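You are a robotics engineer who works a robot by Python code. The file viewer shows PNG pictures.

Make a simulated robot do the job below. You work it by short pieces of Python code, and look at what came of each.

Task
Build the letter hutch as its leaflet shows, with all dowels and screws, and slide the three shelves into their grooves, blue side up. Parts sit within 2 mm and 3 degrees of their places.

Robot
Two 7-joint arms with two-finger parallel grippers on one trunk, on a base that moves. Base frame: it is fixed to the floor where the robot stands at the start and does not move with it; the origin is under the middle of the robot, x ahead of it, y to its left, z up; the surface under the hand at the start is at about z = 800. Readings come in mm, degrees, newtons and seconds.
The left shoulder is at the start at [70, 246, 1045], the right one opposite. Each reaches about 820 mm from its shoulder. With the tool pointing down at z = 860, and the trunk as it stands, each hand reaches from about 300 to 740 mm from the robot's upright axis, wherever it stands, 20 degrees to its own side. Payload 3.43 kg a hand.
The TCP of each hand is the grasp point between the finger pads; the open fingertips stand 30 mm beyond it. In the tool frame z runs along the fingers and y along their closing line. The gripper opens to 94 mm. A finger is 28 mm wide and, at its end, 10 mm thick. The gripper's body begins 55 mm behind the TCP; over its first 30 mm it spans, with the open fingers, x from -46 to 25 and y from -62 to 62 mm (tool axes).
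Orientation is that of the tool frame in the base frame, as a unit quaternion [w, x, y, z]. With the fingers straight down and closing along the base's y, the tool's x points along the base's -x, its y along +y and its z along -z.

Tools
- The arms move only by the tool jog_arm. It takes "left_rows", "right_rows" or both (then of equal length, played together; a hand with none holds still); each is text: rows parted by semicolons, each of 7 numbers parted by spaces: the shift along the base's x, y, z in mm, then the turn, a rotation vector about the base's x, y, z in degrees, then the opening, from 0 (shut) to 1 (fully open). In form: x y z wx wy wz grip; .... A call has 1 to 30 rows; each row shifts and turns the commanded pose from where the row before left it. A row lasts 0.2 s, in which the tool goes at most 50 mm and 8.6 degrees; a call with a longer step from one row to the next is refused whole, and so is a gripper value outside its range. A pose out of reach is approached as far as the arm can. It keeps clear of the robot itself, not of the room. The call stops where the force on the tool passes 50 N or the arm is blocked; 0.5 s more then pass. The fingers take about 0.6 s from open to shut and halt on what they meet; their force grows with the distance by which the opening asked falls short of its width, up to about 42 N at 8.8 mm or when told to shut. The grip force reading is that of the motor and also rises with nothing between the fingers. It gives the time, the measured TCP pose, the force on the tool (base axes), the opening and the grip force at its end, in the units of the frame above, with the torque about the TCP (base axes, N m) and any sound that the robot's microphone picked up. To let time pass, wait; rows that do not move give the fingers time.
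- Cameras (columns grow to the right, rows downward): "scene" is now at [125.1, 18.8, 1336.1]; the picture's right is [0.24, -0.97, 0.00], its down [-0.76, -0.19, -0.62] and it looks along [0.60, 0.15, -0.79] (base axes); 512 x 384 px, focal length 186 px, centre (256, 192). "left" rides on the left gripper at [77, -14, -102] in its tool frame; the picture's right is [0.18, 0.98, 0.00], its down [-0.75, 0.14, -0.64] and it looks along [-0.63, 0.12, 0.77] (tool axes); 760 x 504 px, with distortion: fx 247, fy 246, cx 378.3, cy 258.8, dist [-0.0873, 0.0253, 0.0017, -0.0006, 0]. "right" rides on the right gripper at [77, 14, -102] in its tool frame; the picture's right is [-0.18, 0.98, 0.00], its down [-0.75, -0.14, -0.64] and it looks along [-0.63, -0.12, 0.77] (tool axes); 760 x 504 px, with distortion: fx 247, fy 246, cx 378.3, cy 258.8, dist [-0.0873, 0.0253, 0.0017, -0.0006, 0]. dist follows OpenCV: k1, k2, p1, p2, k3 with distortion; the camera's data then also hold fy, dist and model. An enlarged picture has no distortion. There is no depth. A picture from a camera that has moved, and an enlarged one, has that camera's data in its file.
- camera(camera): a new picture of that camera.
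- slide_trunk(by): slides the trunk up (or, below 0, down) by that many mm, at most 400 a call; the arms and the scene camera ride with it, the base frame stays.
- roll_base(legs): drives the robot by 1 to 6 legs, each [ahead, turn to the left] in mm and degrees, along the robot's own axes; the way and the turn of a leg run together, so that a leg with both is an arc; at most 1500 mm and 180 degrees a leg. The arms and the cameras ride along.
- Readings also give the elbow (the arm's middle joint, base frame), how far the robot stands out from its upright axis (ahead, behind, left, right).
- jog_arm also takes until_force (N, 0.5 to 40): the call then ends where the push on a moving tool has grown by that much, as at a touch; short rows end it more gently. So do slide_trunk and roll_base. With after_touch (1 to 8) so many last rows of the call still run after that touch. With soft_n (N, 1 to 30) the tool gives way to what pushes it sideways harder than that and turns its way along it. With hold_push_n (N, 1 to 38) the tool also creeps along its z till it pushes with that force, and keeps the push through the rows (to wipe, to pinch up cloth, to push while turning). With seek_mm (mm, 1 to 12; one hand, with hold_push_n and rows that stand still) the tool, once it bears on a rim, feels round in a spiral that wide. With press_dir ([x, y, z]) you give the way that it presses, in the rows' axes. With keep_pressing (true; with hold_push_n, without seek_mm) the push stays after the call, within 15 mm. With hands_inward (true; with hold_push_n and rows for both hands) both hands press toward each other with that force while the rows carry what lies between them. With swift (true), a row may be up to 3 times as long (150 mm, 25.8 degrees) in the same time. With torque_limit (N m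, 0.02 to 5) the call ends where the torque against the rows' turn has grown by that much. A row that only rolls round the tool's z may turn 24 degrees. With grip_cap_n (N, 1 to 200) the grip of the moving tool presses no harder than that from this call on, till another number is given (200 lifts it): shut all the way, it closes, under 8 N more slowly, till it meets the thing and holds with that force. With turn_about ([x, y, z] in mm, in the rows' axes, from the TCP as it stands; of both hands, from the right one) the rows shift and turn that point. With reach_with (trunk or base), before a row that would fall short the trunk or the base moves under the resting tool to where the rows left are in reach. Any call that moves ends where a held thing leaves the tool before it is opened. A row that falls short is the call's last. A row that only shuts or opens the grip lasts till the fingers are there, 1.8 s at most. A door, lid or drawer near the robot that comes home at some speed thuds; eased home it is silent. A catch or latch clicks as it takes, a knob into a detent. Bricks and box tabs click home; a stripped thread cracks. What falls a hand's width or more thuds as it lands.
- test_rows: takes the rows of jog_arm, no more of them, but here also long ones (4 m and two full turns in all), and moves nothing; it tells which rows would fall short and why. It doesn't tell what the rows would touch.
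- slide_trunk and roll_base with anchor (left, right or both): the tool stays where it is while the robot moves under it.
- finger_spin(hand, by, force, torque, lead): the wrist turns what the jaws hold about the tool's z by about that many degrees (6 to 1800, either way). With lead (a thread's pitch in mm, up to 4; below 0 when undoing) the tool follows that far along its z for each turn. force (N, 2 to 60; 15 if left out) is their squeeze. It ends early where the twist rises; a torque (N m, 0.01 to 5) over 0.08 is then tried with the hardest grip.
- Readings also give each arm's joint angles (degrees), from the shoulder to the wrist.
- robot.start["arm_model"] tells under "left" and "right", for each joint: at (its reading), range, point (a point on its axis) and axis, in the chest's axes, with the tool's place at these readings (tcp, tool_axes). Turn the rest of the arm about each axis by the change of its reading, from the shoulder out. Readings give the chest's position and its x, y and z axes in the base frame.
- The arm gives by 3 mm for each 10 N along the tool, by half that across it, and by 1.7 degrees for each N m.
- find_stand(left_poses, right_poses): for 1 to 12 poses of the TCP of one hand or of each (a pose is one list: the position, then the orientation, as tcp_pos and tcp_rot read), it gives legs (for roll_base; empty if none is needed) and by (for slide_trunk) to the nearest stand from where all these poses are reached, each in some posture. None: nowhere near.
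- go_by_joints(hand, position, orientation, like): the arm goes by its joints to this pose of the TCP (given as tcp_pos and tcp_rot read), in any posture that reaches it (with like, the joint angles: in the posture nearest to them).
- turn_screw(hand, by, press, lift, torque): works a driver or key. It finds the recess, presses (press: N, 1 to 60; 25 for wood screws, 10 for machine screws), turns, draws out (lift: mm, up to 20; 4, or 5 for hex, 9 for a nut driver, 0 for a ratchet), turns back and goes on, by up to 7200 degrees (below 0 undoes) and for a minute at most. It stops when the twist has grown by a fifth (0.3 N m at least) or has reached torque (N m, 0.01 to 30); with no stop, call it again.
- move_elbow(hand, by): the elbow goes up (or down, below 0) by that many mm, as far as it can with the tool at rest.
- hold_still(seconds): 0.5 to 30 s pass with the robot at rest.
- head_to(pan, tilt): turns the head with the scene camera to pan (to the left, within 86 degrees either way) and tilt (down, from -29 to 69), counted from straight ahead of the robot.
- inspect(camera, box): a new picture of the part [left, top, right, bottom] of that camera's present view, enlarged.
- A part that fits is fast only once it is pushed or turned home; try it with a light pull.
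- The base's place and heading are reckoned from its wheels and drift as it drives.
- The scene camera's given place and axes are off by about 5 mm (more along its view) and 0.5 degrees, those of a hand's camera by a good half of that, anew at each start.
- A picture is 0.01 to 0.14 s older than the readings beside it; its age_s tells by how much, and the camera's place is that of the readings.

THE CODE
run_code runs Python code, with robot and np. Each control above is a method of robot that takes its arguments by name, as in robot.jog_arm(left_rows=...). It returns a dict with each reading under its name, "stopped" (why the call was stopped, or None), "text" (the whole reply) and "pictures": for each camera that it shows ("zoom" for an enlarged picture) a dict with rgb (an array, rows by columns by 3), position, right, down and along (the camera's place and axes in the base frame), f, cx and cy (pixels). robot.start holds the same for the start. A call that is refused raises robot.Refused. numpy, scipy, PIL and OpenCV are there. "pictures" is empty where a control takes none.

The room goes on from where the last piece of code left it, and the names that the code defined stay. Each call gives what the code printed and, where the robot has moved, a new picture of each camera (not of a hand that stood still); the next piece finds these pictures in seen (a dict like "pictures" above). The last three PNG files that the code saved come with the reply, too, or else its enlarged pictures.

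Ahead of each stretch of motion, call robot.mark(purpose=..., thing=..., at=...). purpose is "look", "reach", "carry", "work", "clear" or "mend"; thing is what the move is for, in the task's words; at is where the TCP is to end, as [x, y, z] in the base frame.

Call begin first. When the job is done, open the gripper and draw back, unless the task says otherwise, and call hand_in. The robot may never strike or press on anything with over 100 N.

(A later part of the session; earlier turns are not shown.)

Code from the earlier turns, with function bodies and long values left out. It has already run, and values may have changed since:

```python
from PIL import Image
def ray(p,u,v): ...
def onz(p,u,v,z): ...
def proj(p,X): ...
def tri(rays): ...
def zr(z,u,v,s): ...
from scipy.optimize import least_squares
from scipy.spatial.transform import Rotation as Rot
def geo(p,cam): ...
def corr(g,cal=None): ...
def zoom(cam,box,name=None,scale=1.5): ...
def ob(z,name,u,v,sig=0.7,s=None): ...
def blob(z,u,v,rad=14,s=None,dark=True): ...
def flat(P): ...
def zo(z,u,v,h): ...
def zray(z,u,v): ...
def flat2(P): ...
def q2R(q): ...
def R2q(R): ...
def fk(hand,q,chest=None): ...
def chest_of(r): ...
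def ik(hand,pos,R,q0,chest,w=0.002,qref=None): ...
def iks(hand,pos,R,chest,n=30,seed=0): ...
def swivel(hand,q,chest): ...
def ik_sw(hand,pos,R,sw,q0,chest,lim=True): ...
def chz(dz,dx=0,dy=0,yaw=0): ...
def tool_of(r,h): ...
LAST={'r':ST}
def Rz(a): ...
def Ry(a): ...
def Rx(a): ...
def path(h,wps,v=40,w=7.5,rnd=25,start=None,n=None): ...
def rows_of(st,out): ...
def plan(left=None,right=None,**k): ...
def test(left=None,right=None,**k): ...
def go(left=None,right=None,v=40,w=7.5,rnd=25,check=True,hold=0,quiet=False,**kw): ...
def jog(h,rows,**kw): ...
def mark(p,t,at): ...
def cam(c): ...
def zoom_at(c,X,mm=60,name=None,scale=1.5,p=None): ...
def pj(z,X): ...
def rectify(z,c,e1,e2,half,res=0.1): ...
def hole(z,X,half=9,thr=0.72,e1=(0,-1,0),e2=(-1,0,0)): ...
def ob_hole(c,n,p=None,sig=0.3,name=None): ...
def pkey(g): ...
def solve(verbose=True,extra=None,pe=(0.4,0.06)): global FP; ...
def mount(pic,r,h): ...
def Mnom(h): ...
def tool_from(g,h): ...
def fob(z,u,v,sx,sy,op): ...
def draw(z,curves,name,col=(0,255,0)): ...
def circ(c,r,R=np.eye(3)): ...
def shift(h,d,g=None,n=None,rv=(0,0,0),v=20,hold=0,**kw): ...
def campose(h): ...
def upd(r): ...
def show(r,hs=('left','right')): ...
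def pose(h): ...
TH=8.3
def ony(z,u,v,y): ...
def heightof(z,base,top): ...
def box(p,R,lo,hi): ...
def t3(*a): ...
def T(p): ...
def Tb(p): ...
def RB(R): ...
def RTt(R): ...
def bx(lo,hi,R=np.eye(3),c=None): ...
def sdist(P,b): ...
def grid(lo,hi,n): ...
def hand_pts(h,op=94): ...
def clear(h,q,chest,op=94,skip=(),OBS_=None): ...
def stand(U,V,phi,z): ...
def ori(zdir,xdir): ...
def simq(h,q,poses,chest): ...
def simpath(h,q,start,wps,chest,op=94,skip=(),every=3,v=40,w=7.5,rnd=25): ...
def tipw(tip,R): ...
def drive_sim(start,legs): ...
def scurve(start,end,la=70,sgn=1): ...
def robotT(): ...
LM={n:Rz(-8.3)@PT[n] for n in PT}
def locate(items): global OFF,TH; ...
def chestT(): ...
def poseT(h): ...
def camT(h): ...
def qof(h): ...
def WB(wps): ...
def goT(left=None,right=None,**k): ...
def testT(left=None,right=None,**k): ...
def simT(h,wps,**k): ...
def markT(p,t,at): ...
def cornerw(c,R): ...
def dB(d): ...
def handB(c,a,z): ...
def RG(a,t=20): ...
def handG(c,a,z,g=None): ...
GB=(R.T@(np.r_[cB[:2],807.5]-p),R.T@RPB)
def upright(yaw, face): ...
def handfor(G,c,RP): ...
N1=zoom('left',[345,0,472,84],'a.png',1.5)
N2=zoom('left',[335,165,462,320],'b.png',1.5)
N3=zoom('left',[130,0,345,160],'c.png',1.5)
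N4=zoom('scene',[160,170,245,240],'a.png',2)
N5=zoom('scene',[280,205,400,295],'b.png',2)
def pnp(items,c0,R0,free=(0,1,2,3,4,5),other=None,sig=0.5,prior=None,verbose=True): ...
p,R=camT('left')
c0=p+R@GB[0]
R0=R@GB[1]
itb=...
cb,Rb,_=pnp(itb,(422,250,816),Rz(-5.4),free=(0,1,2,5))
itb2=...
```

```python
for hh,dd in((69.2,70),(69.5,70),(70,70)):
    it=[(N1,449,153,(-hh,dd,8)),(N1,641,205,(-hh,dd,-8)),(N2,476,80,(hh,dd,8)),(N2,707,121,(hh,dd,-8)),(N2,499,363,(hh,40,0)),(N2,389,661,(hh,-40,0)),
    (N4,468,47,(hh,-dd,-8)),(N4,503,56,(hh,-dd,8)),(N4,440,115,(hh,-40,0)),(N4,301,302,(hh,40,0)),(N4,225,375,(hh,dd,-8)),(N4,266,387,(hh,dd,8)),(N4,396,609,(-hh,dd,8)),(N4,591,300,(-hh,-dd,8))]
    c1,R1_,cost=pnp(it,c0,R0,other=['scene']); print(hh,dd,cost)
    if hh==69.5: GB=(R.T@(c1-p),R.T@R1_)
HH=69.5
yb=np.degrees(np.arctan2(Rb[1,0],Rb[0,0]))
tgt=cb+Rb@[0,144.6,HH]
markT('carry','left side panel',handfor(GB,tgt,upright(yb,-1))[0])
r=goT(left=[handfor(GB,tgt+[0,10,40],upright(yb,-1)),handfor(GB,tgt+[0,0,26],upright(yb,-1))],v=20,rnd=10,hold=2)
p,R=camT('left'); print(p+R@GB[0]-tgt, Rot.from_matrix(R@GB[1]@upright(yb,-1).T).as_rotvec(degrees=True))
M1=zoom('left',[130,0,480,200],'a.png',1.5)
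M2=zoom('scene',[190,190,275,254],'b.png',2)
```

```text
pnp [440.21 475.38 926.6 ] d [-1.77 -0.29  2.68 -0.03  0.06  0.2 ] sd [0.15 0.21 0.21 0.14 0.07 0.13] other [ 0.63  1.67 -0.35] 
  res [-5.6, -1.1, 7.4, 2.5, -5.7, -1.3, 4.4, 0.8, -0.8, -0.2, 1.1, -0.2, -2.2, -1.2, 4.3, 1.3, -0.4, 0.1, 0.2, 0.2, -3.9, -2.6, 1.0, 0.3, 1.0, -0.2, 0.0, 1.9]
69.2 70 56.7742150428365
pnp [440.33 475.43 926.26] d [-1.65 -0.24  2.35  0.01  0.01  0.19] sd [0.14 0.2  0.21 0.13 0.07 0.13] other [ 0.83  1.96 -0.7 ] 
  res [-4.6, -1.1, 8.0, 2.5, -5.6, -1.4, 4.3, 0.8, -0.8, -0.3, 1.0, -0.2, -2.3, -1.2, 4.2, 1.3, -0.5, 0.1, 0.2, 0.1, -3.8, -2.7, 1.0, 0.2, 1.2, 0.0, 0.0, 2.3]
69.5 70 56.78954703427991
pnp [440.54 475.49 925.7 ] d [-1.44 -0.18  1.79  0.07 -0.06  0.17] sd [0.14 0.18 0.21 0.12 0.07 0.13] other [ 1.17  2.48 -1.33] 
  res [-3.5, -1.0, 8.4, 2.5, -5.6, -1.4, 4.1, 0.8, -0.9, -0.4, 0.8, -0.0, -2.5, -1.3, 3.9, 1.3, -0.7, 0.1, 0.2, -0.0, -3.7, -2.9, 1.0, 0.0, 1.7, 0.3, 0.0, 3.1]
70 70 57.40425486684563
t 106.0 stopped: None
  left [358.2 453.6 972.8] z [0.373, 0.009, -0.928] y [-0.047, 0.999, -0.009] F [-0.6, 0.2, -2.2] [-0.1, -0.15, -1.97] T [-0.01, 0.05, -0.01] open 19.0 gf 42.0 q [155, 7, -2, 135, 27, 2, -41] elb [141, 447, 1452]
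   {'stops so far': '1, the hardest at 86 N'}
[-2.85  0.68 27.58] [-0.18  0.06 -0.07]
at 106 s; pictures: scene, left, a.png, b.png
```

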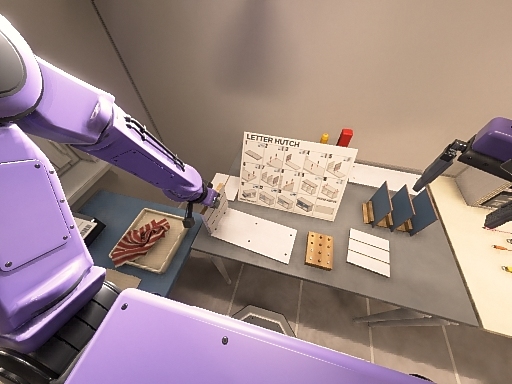

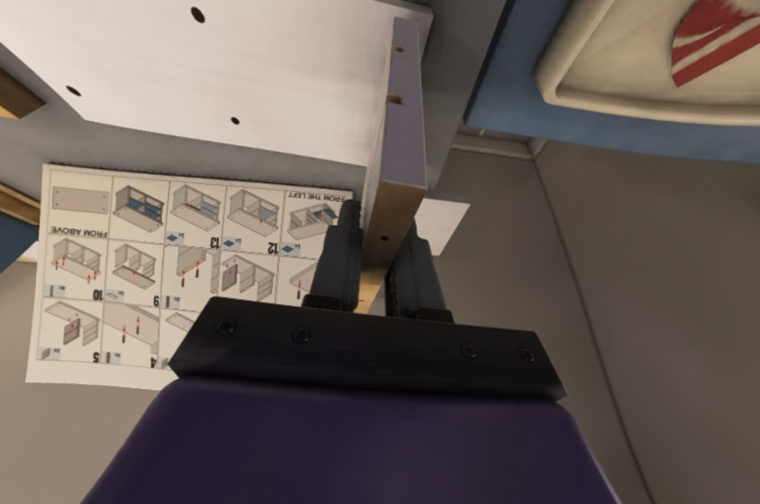

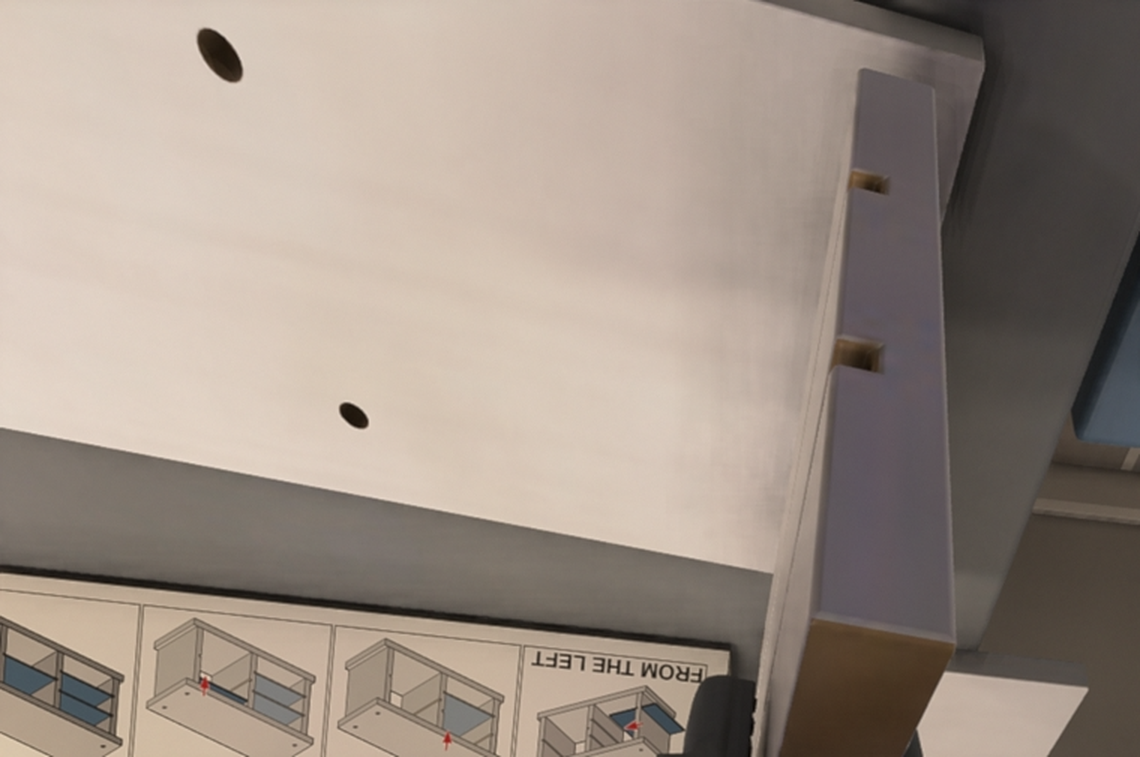

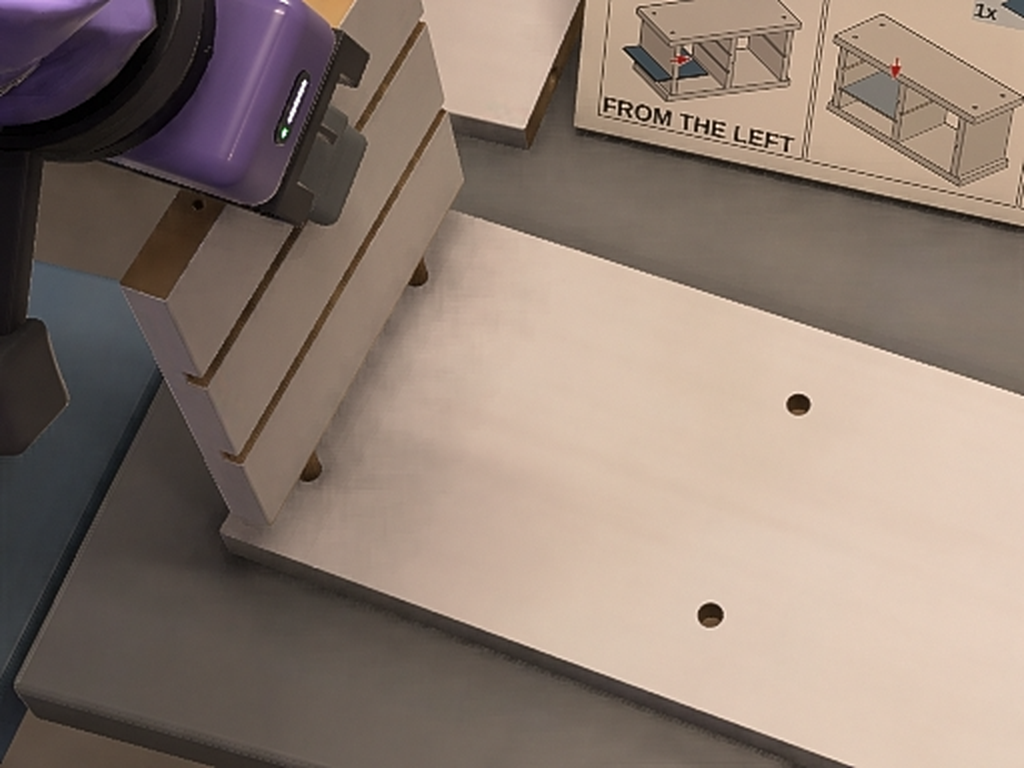

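```python
pN,RN=tool_from(N1,'left'); pN=T(pN); RN=RTt(RN)
for hh,tt in((69.5,7.0),(69.5,7.2),(70,7.0)):
    dd=70
    it=[(N1,449,153,(-hh,dd,tt)),(N1,641,205,(-hh,dd,-tt)),(N2,476,80,(hh,dd,tt)),(N2,707,121,(hh,dd,-tt)),(N2,499,363,(hh,40,0)),(N2,389,661,(hh,-40,0)),
    (N4,468,47,(hh,-dd,-tt)),(N4,503,56,(hh,-dd,tt)),(N4,440,115,(hh,-40,0)),(N4,301,302,(hh,40,0)),(N4,225,375,(hh,dd,-tt)),(N4,266,387,(hh,dd,tt)),(N4,396,609,(-hh,dd,tt)),(N4,591,300,(-hh,-dd,tt))]
    c1,R1_,cost=pnp(it,c0,R0,other=['scene']); print(hh,tt,cost)
    if (hh,tt)==(69.5,7.0): GB=(RN.T@(c1-pN),RN.T@R1_)
BH={'Mf':(-40,0,0),'Mb':(40,0,0),'Rf':(-40,-144.6,0),'Rb':(40,-144.6,0),'Lf':(-40,144.6,0),'Lb':(40,144.6,0)}
def holeobs(c,names,cb,Rb,p=None):
    p=cam(c) if p is None else p; out=[]
    for n in names:
        X=Tb(cb+Rb@np.array(BH[n],float)); z=zoom_at(c,X,30,p=p)
        if z is None: continue
        h=hole(z,X)
        if h is None or not(7.3<h[1]<9.5 and h[2]-h[1]<0.8): print(n,'no',h); continue
        out.append((z,*pj(z,h[0])[0],BH[n]))
    return out
M3=zoom('left',[345,0,472,84],'a.png',1.5)
ho=holeobs('left',['Mf','Mb','Rb'],cb,Rb)
print(pj(M3,Tb(cb+Rb@[-70,162,0])))
cb1,Rb1,_=pnp(ho,cb,Rb,free=(0,1,2,5))
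draw(M3,[np.array([Tb(x) for x in s_]) for s_ in box(cb1,Rb1,(-70,-162,-14),(70,162,0))],'a.png')
```

```text
pnp [440.15 475.35 926.58] d [-1.83 -0.33  2.67 -0.1  -0.06  0.22] sd [0.13 0.13 0.23 0.06 0.07 0.1 ] other [ 0.71  1.39 -0.5 ] 
  res [1.2, 0.4, -1.4, -0.4, 0.9, -0.4, -1.2, -0.6, -0.5, 0.2, 1.2, 1.2, 0.5, -0.7, 2.1, 0.4, -0.1, 0.1, 0.6, 0.5, -0.7, -1.2, -1.2, -0.1, 0.3, -0.3, -1.0, 1.6]
69.5 7.0 10.452839251876487
pnp [440.21 475.35 926.47] d [-1.77 -0.32  2.55 -0.1  -0.03  0.2 ] sd [0.12 0.12 0.21 0.05 0.06 0.1 ] other [ 0.76  1.54 -0.59] 
  res [-0.2, 0.0, 0.2, 0.2, -0.2, -0.5, -0.1, -0.3, -0.5, 0.0, 1.2, 0.7, -0.0, -0.7, 2.6, 0.7, -0.2, 0.1, 0.6, 0.4, -1.3, -1.5, -0.7, -0.1, 0.6, -0.2, -0.6, 1.8]
69.5 7.2 8.717760011909544
pnp [440.36 475.35 926.04] d [-1.62 -0.32  2.12 -0.07 -0.13  0.18] sd [0.14 0.13 0.25 0.07 0.07 0.1 ] other [ 1.06  1.94 -1.16] 
  res [1.7, 0.4, -1.5, -0.4, 1.0, -0.4, -1.4, -0.6, -0.6, 0.1, 1.0, 1.4, 0.2, -0.7, 1.8, 0.4, -0.4, 0.1, 0.5, 0.4, -0.7, -1.4, -1.2, -0.3, 0.9, 0.0, -0.8, 2.4]
70 7.0 12.72345426021991
[[745.99 157.  ]]
pnp [419.76 249.68 816.19] d [-1.14  1.75  0.53  0.    0.   -0.02] sd [0.14 0.24 0.28 0.04] other [] 
  res [-0.0, 0.2, 0.2, -0.4, -0.2, 0.2]
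at 106 s; pictures: a.png
```

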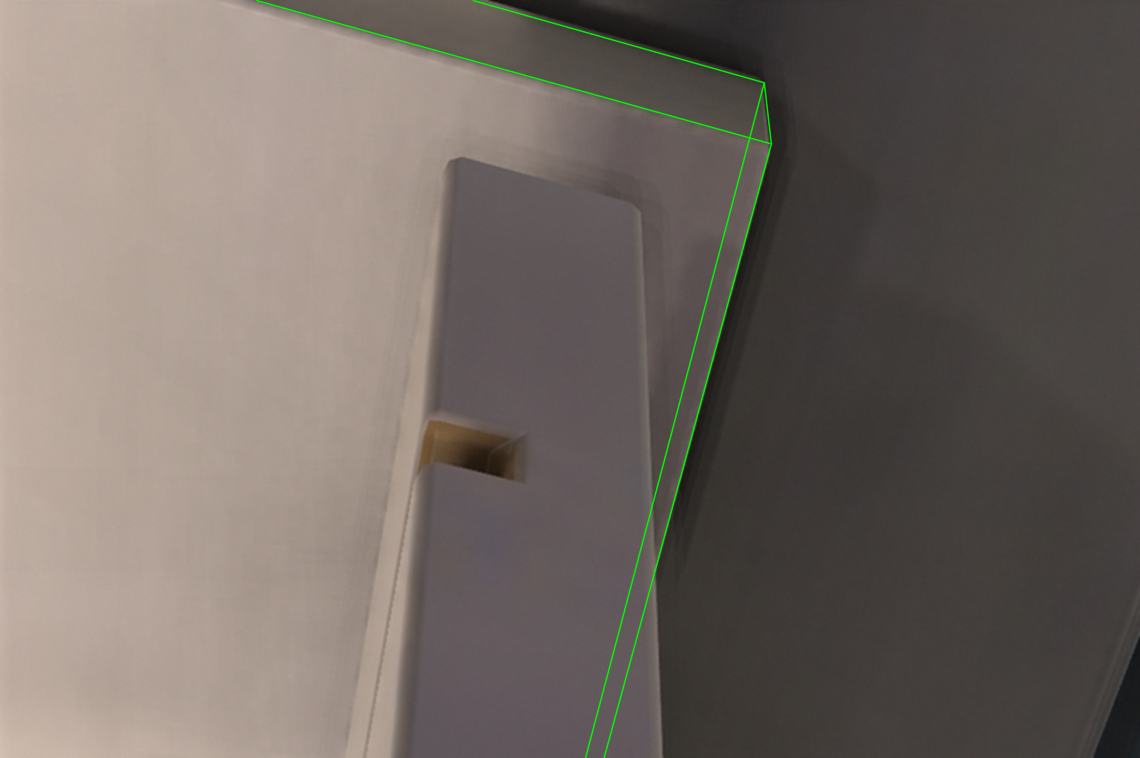

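```python
def poseof(z): 
    p,R=tool_from(z,z['cam']); return T(p),RTt(R)
p,R=poseof(M3); cp=p+R@GB[0]; Rp=R@GB[1]
bot=cp+Rp@[-HH,0,0]; tg=cb1+Rb1@[0,144.6,0]; yb=np.degrees(np.arctan2(Rb1[1,0],Rb1[0,0]))
print('offset',tg-bot,Rot.from_matrix(upright(yb,-1)@Rp.T).as_rotvec(degrees=True))
# cross-check with the scene camera
cs,Rs,_=pnp([(M2,798,404,BH['Mb']),(M2,710,614,BH['Mf']),(M2,220,533,(-70,162,0))],cb1,Rb1,free=(0,1,2,5))
print(pj(M2,[Tb(cp+Rp@X+cs-cb1) for X in([-HH,70,7.2],[-HH,-70,7.2],[HH,70,7.2],[HH,70,-7.2])]),'seen (268,527) (465,180) (166,298) (122,286)')
```

```text
offset [  1.95   1.5  -27.36] [0.3  0.01 0.02]
pnp [422.47 249.65 813.6 ] d [ 2.71 -0.03 -2.6   0.    0.    0.17] sd [0.73 0.45 1.64 0.15] other [] 
  res [-0.4, 0.3, 0.6, -0.1, -0.2, -0.2]
[[271.72 525.97]
 [464.92 179.94]
 [168.52 300.08]
 [121.77 284.04]] seen (268,527) (465,180) (166,298) (122,286)
at 106 s; pictures: none, as the robot has not moved
```

```python
def panel_offset(h,G,names,where,face):
    global cb1,Rb1
    P=cam(h); ho=holeobs(h,names,cb1,Rb1,P); cb1,Rb1,_=pnp(ho,cb1,Rb1,free=(0,1,2,5),verbose=False)
    p,R=poseof(P); cp=p+R@G[0]; Rp=R@G[1]; yb=np.degrees(np.arctan2(Rb1[1,0],Rb1[0,0]))
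    d=cb1+Rb1@[0,where,0]-(cp+Rp@[-HH,0,0]); rv=Rot.from_matrix(upright(yb,face)@Rp.T).as_rotvec(degrees=True)
    print('offset',d,rv,'base',cb1,round(yb,2),len(ho)); return d,rv
markT('work','left side panel',p+tg-bot)
r=shift('left',dB([1.95,1.5,-7]),n=2,hold=2)
d,rv=panel_offset('left',GB,['Mf','Mb','Rb'],144.6,-1)
```

```text
t 107.0 stopped: None
  left [360.7 457.2 966.2] z [0.373, 0.009, -0.928] y [-0.047, 0.999, -0.009] F [0.7, -0.5, -2.3] [0.38, 0.26, -1.9] T [-0.03, 0.01, 0.02] open 19.0 gf 42.1 q [154, 8, -2, 134, 27, 3, -42] elb [146, 454, 1445]
   {'stops so far': '1, the hardest at 86 N'}
offset [ -0.62  -0.03 -19.39] [0.34 0.09 0.02] base [419.65 248.68 817.34] -5.39 3
at 107 s; pictures: scene, left, 388_zoom.png, 389_zoom.png, 390_zoom.png
```

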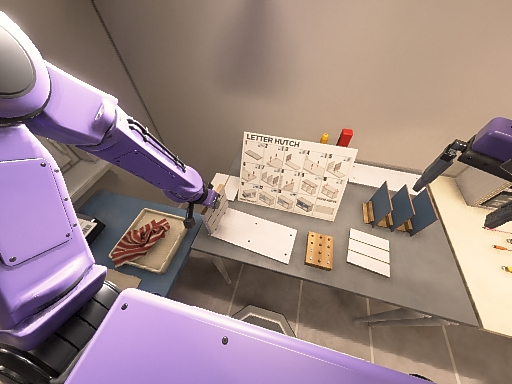

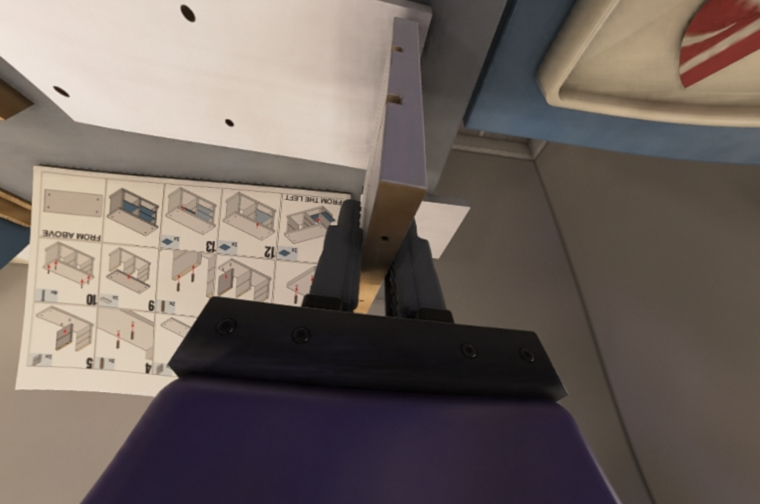

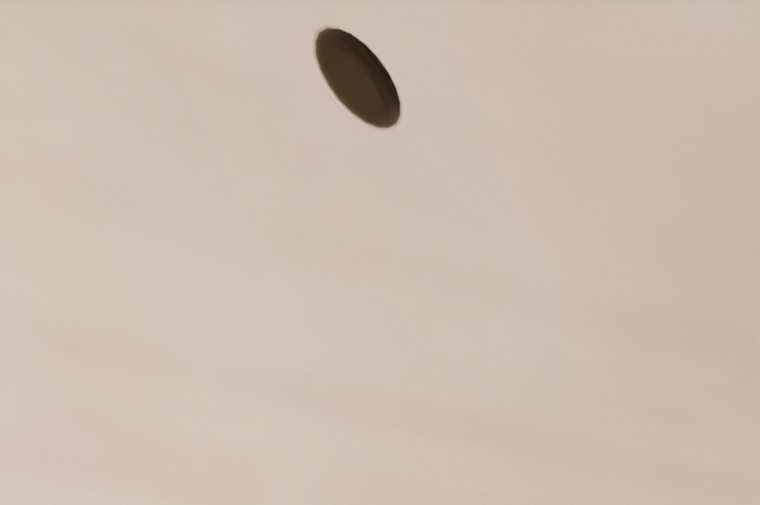

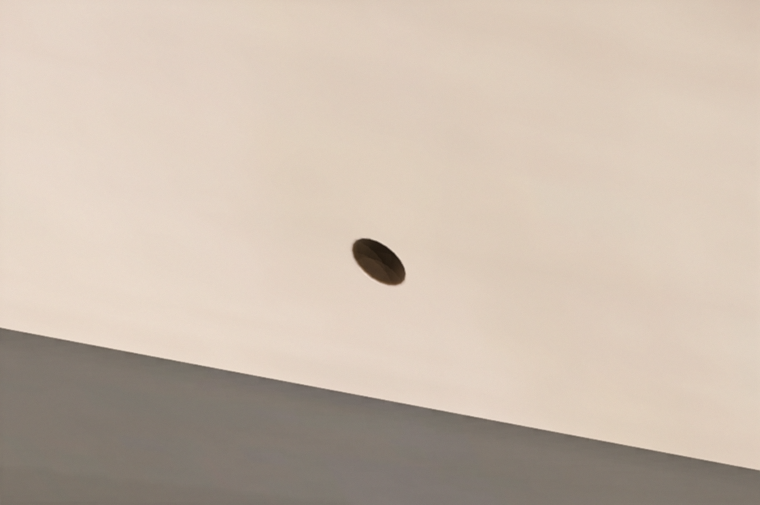

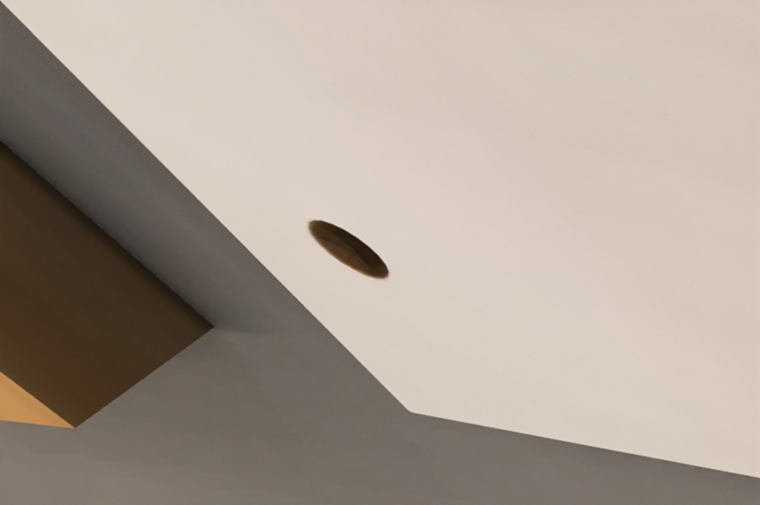

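```python
def tiny(): Image.new('RGB',(8,8)).save('t.png')
rows=[np.r_[dB([-0.5,0,-1]),0,0,0,0]]+[[0,0,-2,0,0,0,0]]*12
r=jog('left',rows,until_force=12)
d,rv=panel_offset('left',GB,['Mf','Mb','Rb'],144.6,-1)
M2=zoom('scene',[190,190,275,254],'b.png',1.5)
```

```text
t 108.8 stopped: stopped in row 7 (left hand): the force on the tool changed by as much as was asked; the commanded pose now lies on the row's line, as far along as the tool got
  left [360.6 457.5 962.3] z [0.375, 0.017, -0.927] y [-0.049, 0.999, -0.001] F [0.5, -0.3, -3.4]  T [0.04, -0.16, -0.05] open 19.0 gf 41.8 q [152, 9, -2, 134, 26, 4, -42] elb [152, 452, 1447]
   {'stops so far': '1, the hardest at 86 N'}
offset [ -0.19   0.09 -14.97] [ 0.1   0.18 -0.07] base [419.68 247.75 816.84] -5.53 3
at 109 s; pictures: scene, left, b.png
```

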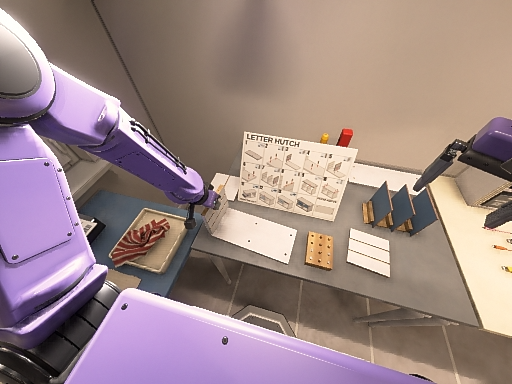

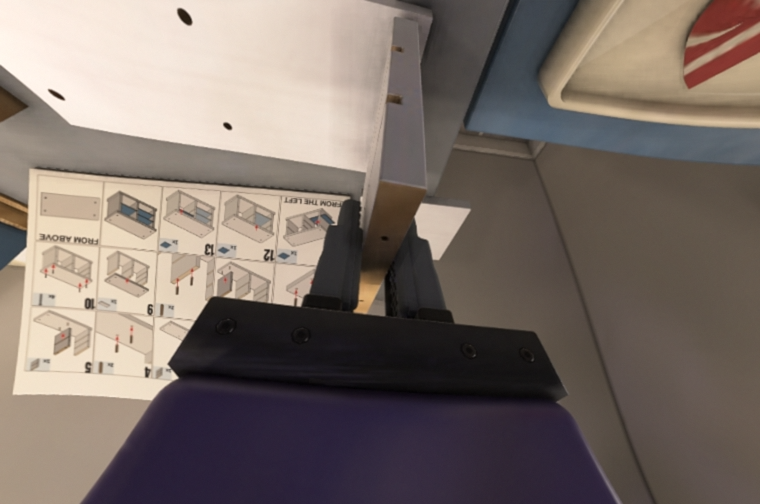

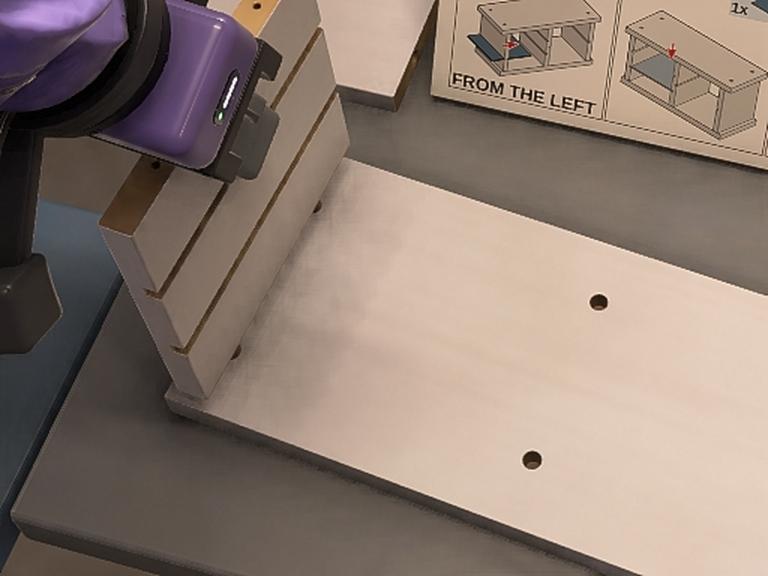

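```python
r=jog('left',[[0,0,-1.5,0,0,0,0]]*18,until_force=32)
d,rv=panel_offset('left',GB,['Mf','Mb','Rb'],144.6,-1)
M2=zoom('scene',[190,190,275,254],'b.png',1.5)
```

```text
t 111.8 stopped: stopped in row 13 (left hand): the force on the tool changed by as much as was asked; the commanded pose now lies on the row's line, as far along as the tool got
  left [360.5 457.  957.1] z [0.377, 0.015, -0.926] y [-0.048, 0.999, -0.003] F [0.7, 1.4, 0.1]  T [0.16, -0.14, -0.05] open 19.3 gf 41.7 q [152, 10, -2, 134, 25, 5, -42] elb [153, 458, 1443]
   {'stops so far': '1, the hardest at 86 N'}
offset [ -0.36   0.25 -10.18] [ 0.07  0.48 -0.04] base [421.33 249.08 816.28] -5.38 3
at 112 s; pictures: scene, left, b.png
```

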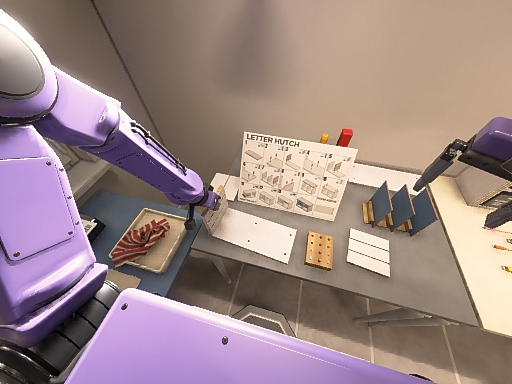

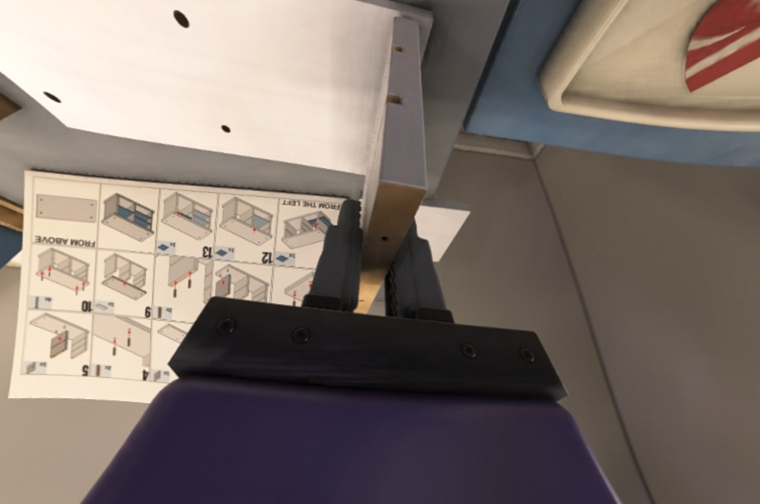

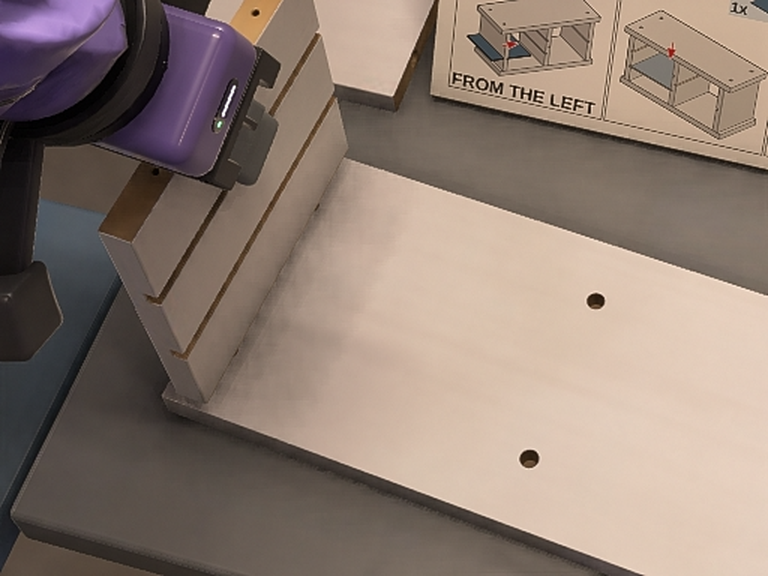

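```python
r=jog('left',[[0,0,-1.5,0,0,0,0]]*6+[[0,0,0,0,0,0,0]]*5)
d,rv=panel_offset('left',GB,['Mf','Mb','Rb'],144.6,-1)
r=jog('left',[[0,0,0,0,0,0,0]]*15,hold_push_n=36,press_dir=[0,0,-1])
d,rv=panel_offset('left',GB,['Mf','Mb','Rb'],144.6,-1)
M2=zoom('scene',[190,190,275,254],'b.png',1.5)
```

```text
t 114.3 stopped: None
  left [359.8 456.8 956.4] z [0.382, 0.019, -0.924] y [-0.049, 0.999, 0.0] F [1.3, 2.9, 22.5] [1.24, 2.11, 23.74] T [-0.02, -0.06, -0.08] open 19.2 gf 42.2 q [151, 10, -2, 133, 25, 6, -42] elb [157, 461, 1440]
   {'stops so far': '1, the hardest at 86 N'}
offset [ -1.03   0.44 -10.11] [ 0.05  0.63 -0.04] base [420.28 249.57 815.67] -5.3 3
t 117.5 stopped: None
  left [359.5 456.7 956.2] z [0.384, 0.02, -0.923] y [-0.051, 0.999, -0.0] F [2.1, 3.2, 34.0] [1.03, 2.86, 33.4] T [-0.02, 0.17, -0.07] open 19.2 gf 41.8 q [151, 10, -2, 133, 24, 6, -42] elb [155, 462, 1438]
   {'stops so far': '1, the hardest at 86 N'}
offset [ -1.01   0.39 -10.15] [-0.04  0.83 -0.06] base [421.32 250.09 815.97] -5.34 3
at 118 s; pictures: scene, b.png
```

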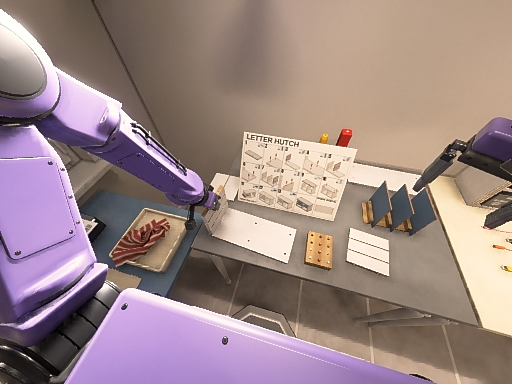

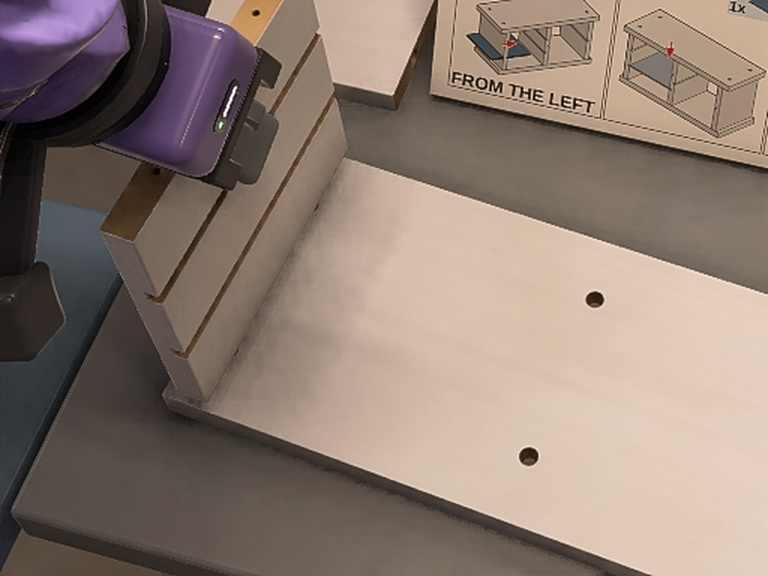

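```python
M2=zoom('scene',[200,205,243,243],'a.png',2)
M3=zoom('left',[345,0,472,84],None,1.5)
p,R=poseof(M3)
draw(M3,[np.array([Tb(x) for x in s_]) for s_ in box(cb1,Rb1,(-70,-162,-14),(70,162,0))+box(p+R@GB[0],R@GB[1],(-HH,-70,-7.2),(HH,70,7.2))],'b.png')
print(LAST['r']['text'][-600:])
```

```text
mean force: [0.06, 0.01, 0.05]
right_wrist_torque: [0.0, 0.0, 0.01]
right_opening: 94.3
right_grasp_force: 0.1
right_joint angles: [155.1, 60.9, 59.3, 113.8, 79.3, 131.7, -148.9]
right_elbow: [203.8, -326.0, 1346.6]
left joints allow a turn about the tool's z of: [210.0, -310.0]
trunk travel left (down, up): [-785.0, 55.0]
robot x, y, heading: [-26.1, 128.1, 9.2]
stands out: [460.0, 272.0, 351.0, 565.0]
chest position: [-29.9, 128.9, 1203.9]
chest axes: [[0.987, 0.1605, 0.0027], [-0.1605, 0.987, 0.0015], [-0.0024, -0.0019, 1.0]]
head pan, tilt: [14.1, 52.0]
stops so far: 1, the hardest at 86 N
at 118 s; pictures: a.png, b.png
```

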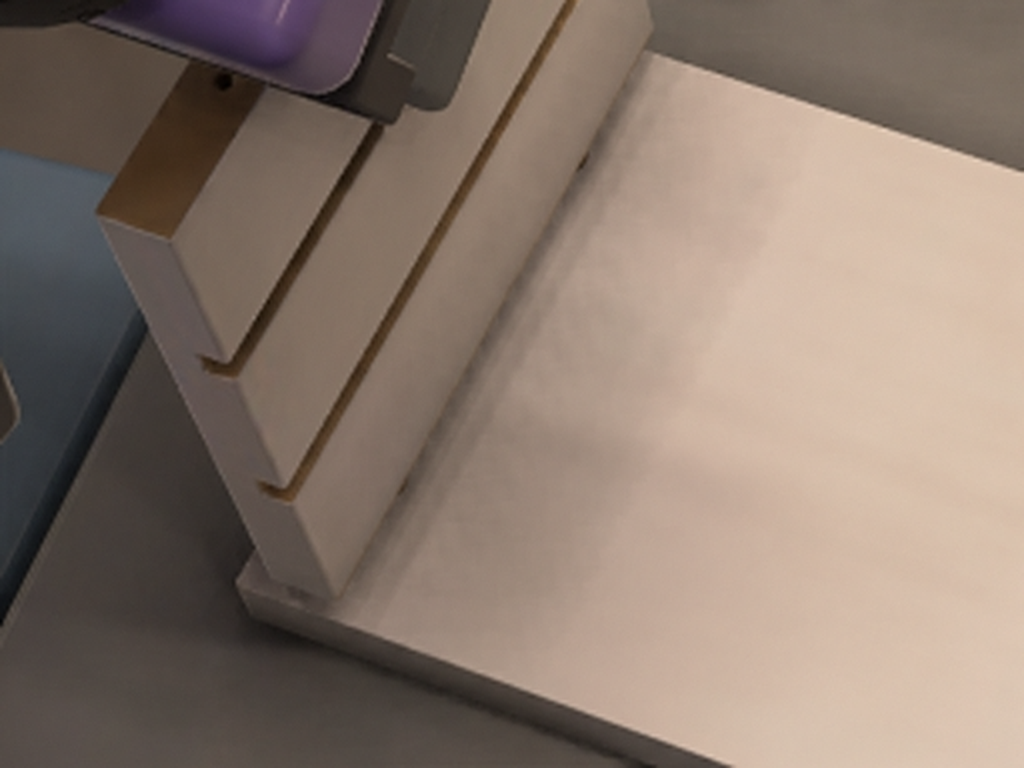

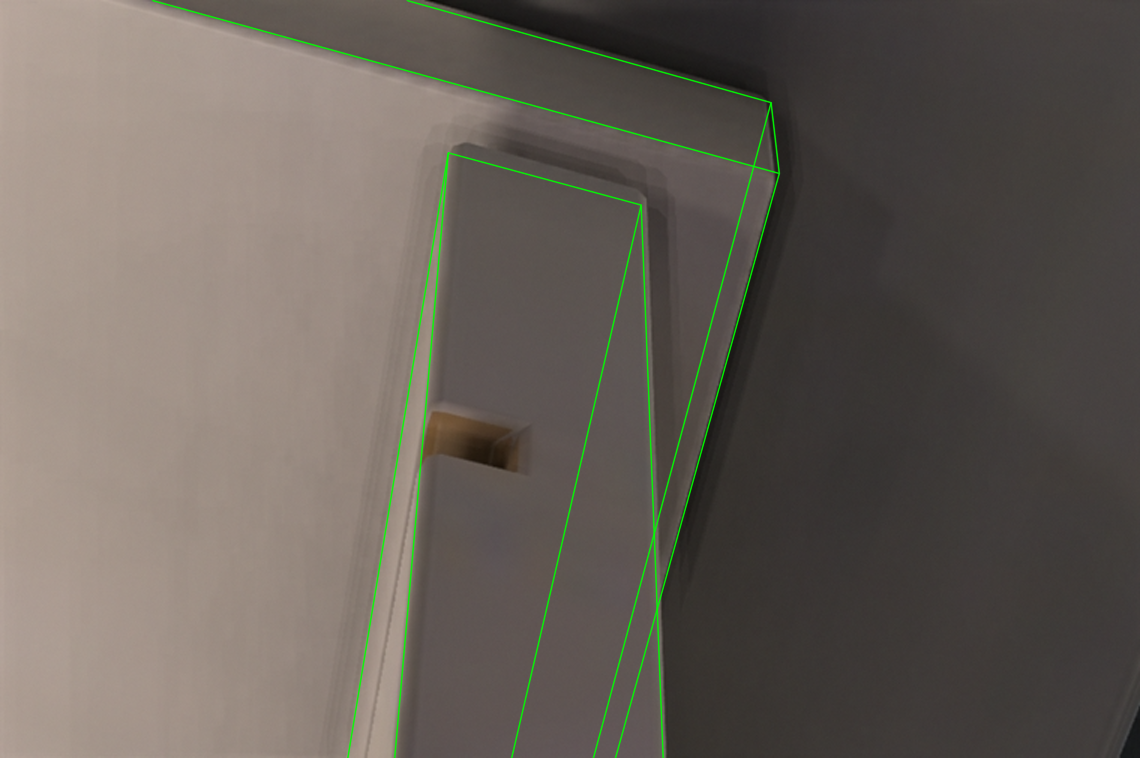

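```python
p,R=poseT('left'); bot=p+R@GB[0]+R@GB[1]@[-HH,0,0]
ta=dB(bot-p+[0,0,4]).tolist()
ax=dB(Rb1@[0,1,0])
seq=[0.5,0.5,0.5,0,-0.5,-0.5,-0.5,-0.5,0,0.5,0.5,0.5,0,-0.4,-0.3,0,0]
r=jog('left',[np.r_[0,0,0,ax*a,0] for a in seq],hold_push_n=37,press_dir=[0,0,-1],turn_about=ta)
d,rv=panel_offset('left',GB,['Mf','Mb','Rb'],144.6,-1)
M2=zoom('scene',[200,205,243,243],'a.png',1.2)
```

```text
t 121.1 stopped: None
  left [360.1 457.1 955.8] z [0.382, 0.02, -0.924] y [-0.053, 0.999, -0.0] F [0.0, 3.0, 32.9] [0.97, 3.02, 35.44] T [-0.01, -0.18, -0.13] open 18.6 gf 42.0 q [151, 10, -2, 133, 24, 6, -42] elb [162, 462, 1441]
   {'stops so far': '1, the hardest at 86 N'}
offset [-1.1   0.52 -9.01] [ 0.    0.83 -0.08] base [419.17 250.01 815.6 ] -5.31 3
at 121 s; pictures: scene, a.png
```

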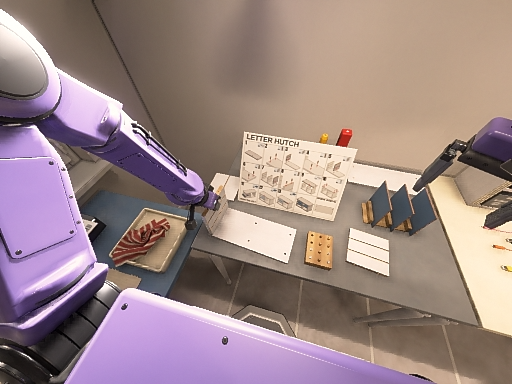

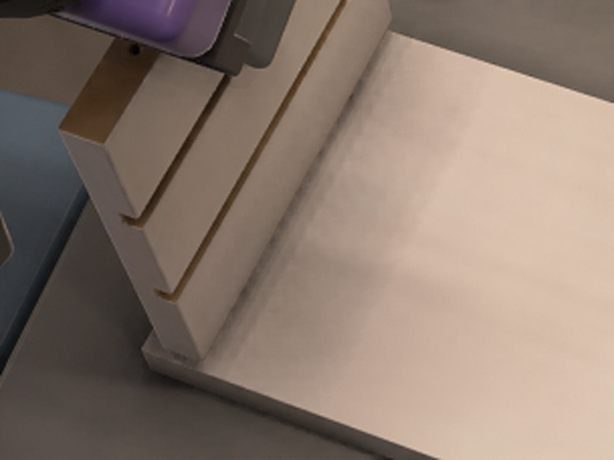

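```python
def gap_left(name=None):
    # gap under the front face, from the left camera: the bottom edge's ray met with the base's front plane
    z=zoom('left',[345,0,472,84],name,1.5); return z
G0=gap_left('a.png')
r=jog('left',[[0,0,-1,0,0,0,0]]*4+[[0,0,0,0,0,0,0]]*5)
d,rv=panel_offset('left',GB,['Mf','Mb','Rb'],144.6,-1)
G1=gap_left('b.png')
```

```text
t 123.0 stopped: None
  left [359.9 457.  955.3] z [0.386, 0.02, -0.922] y [-0.051, 0.999, -0.0] F [0.9, 3.7, 42.8] [1.67, 3.93, 43.65] T [-0.04, 0.19, -0.08] open 18.9 gf 41.7 q [150, 10, -2, 133, 24, 7, -42] elb [155, 462, 1439]
   {'stops so far': '1, the hardest at 86 N'}
offset [-1.07  0.24 -8.89] [-0.1   0.81 -0.09] base [419.49 250.13 816.17] -5.36 3
at 123 s; pictures: scene, a.png, b.png
```

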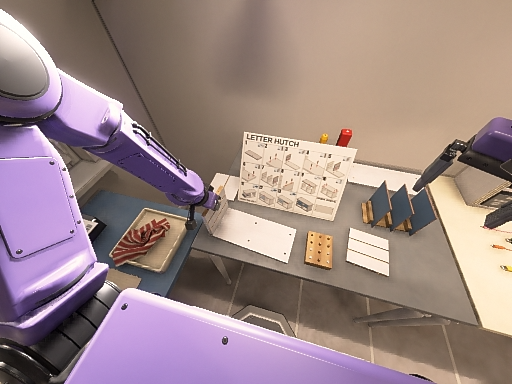

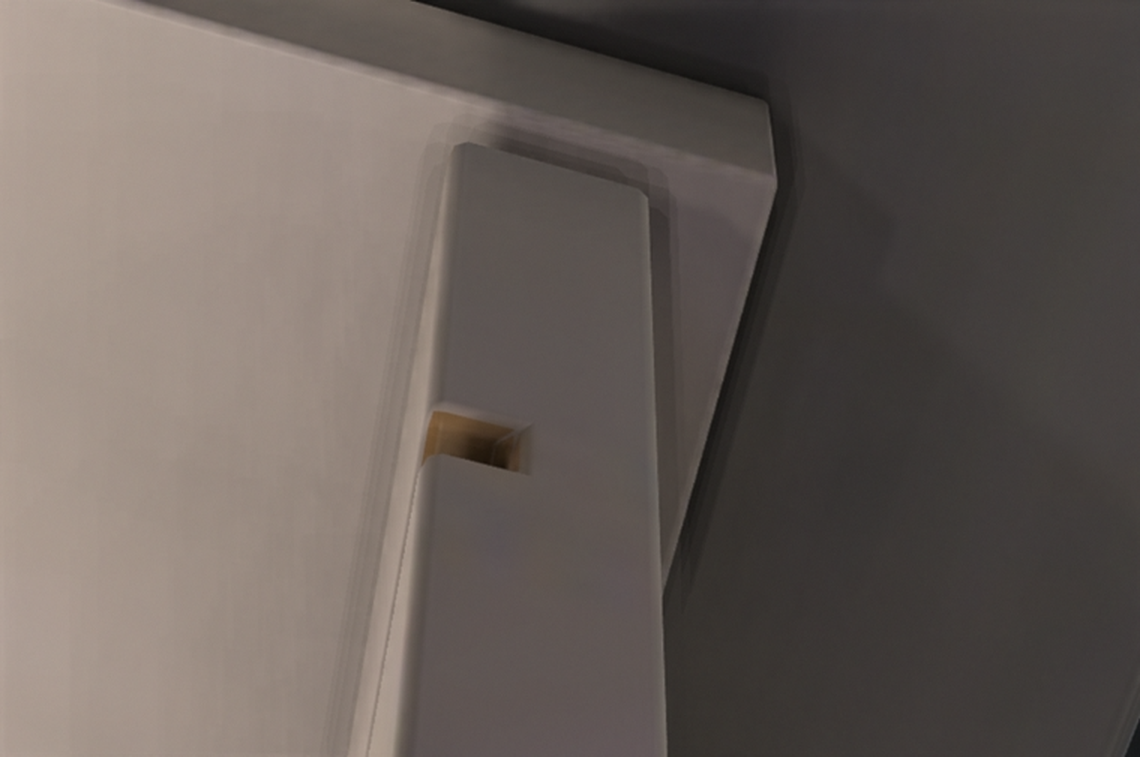

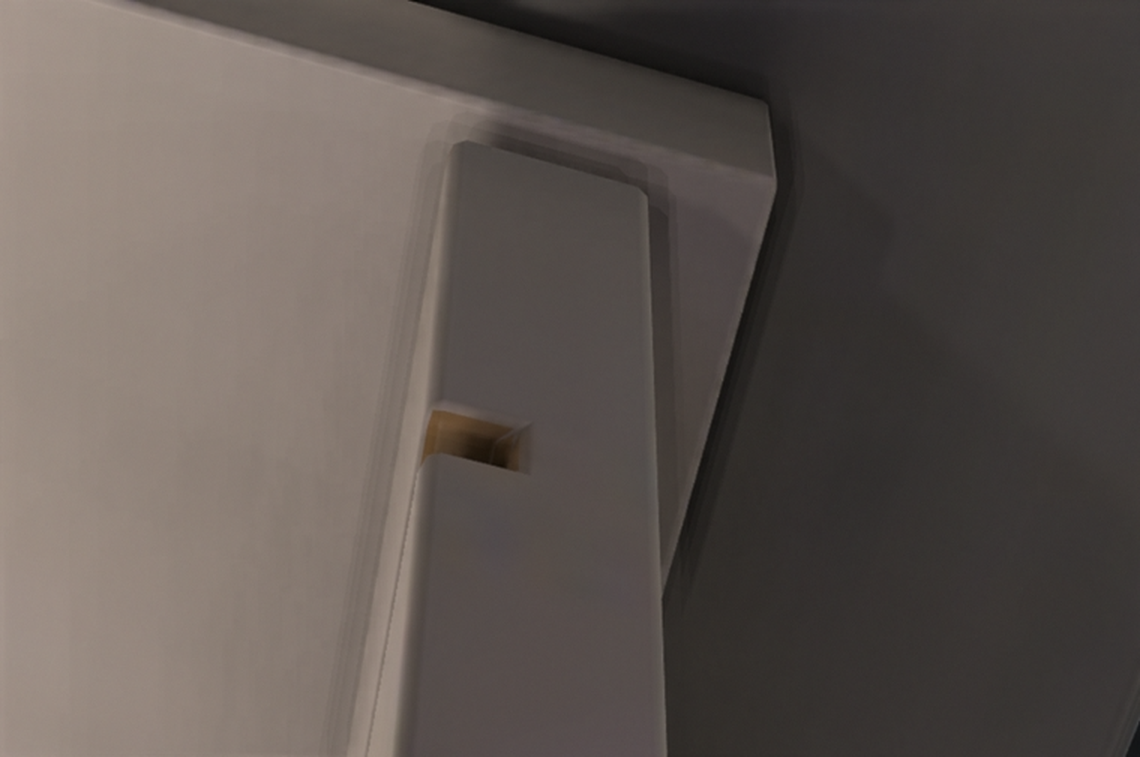

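```python
r=jog('left',[[0,0,2.5,0,0,0,0]]*4+[[0,0,0,0,0,0,0]]*4)
d,rv=panel_offset('left',GB,['Mf','Mb','Rb'],144.6,-1)
tiny()
```

```text
t 124.7 stopped: None
  left [358.9 456.6 954.7] z [0.384, 0.018, -0.923] y [-0.053, 0.999, -0.002] F [0.2, 0.7, 14.4] [-0.15, 1.47, 14.06] T [-0.01, 0.03, -0.03] open 18.8 gf 42.3 q [151, 10, -2, 134, 24, 7, -42] elb [158, 462, 1440]
   {'stops so far': '1, the hardest at 86 N'}
offset [-1.14  0.22 -8.85] [ 0.01  0.74 -0.07] base [419.49 250.16 816.18] -5.36 3
at 125 s; pictures: scene, t.png
```

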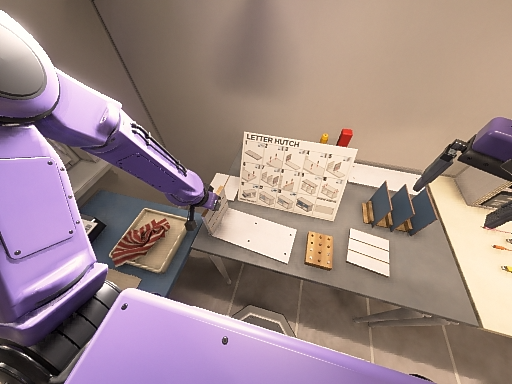

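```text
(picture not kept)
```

```python
rv1=dB([0,0.3,0])+dB([-0.3,0,0])
rows=[np.r_[dB([0.7,1.2,0])/6+[0,0,-0.3],rv1/6,0]]*6+[[0,0,0,0,0,0,0]]*4
r=jog('left',rows)
d,rv=panel_offset('left',GB,['Mf','Mb','Rb'],144.6,-1)
tiny()
```

```text
t 126.8 stopped: None
  left [359.1 456.7 954.6] z [0.38, 0.016, -0.925] y [-0.05, 0.999, -0.004] F [-0.8, 1.0, 19.0] [-1.68, 1.2, 20.08] T [0.09, -0.43, -0.05] open 18.8 gf 42.0 q [151, 10, -2, 133, 24, 6, -42] elb [156, 463, 1440]
   {'stops so far': '1, the hardest at 86 N'}
offset [-0.94  0.45 -8.61] [ 0.13  0.48 -0.05] base [419.84 249.93 815.13] -5.2 3
at 127 s; pictures: scene, t.png
```

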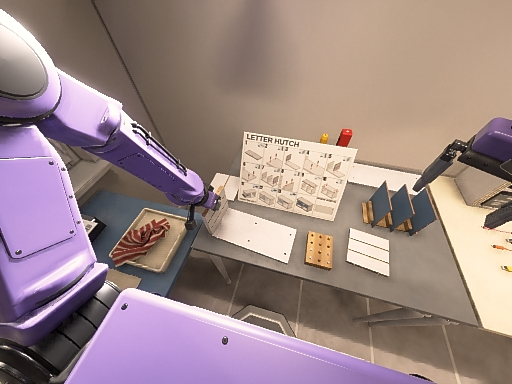

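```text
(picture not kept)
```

```python
def wrench(r,h,G):
    p,R=poseT(h); bot=p+R@G[0]+R@G[1]@[-HH,0,0]
    F=Rz(-TH)@np.array(r.get(h+'_mean force',r[h+'_force'])); Tq=Rz(-TH)@np.array(r[h+'_wrist_torque'])
    print('F',F,'M at dowels',Tq+np.cross((p-bot)/1000,F))
r=jog('left',[np.r_[dB([-0.2,0,-1.2]),dB([0,-0.06,0]),0]]*3+[[0,0,0,0,0,0,0]]*3); wrench(r,'left',GB)
p,R=poseT('left'); bot=p+R@GB[0]+R@GB[1]@[-HH,0,0]
ta=dB(bot-p+[0,0,4]).tolist(); ax=dB(Rb1@[1,0,0])
seq=[-0.3]*4+[0.3]*6+[-0.3]*5+[0.3]*2+[0]*3
r=jog('left',[np.r_[0,0,0,ax*a,0] for a in seq],hold_push_n=35,press_dir=[0,0,-1],turn_about=ta)
r=jog('left',[[0]*7]*3); wrench(r,'left',GB)
d,rv=panel_offset('left',GB,['Mf','Mb','Rb'],144.6,-1)
G1=gap_left('b.png')
```

```text
t 128.1 stopped: None
  left [359.1 456.5 954.4] z [0.38, 0.018, -0.925] y [-0.053, 0.999, -0.002] F [0.2, 3.0, 31.4] [0.5, 2.37, 31.42] T [-0.04, 0.48, 0.01] open 18.8 gf 42.0 q [151, 10, -2, 133, 24, 6, -42] elb [158, 467, 1438]
   {'stops so far': '1, the hardest at 86 N'}
F [ 0.83  2.27 31.42] M at dowels [-0.23  0.94 -0.02]
t 132.3 stopped: None
  left [359.9 457.7 955. ] z [0.38, 0.01, -0.925] y [-0.049, 0.999, -0.01] F [-0.1, -0.8, 33.5] [0.74, -0.31, 33.36] T [0.0, 0.31, -0.05] open 18.8 gf 42.2 q [150, 11, -2, 133, 24, 6, -42] elb [159, 467, 1437]
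   {'stops so far': '1, the hardest at 86 N'}
t 133.0 stopped: None
  left [359.8 457.7 955. ] z [0.38, 0.01, -0.925] y [-0.049, 0.999, -0.01] F [-0.3, -1.6, 33.3] [0.8, -0.3, 33.08] T [-0.07, -0.06, -0.01] open 18.8 gf 42.0 q [150, 11, -2, 133, 24, 6, -42] elb [158, 464, 1439]
   {'stops so far': '1, the hardest at 86 N'}
F [ 0.75 -0.41 33.08] M at dowels [ 0.05  0.41 -0.01]
offset [-0.72  1.01 -7.97] [ 0.43  0.44 -0.  ] base [419.98 249.68 815.67] -5.24 3
at 133 s; pictures: scene, b.png
```

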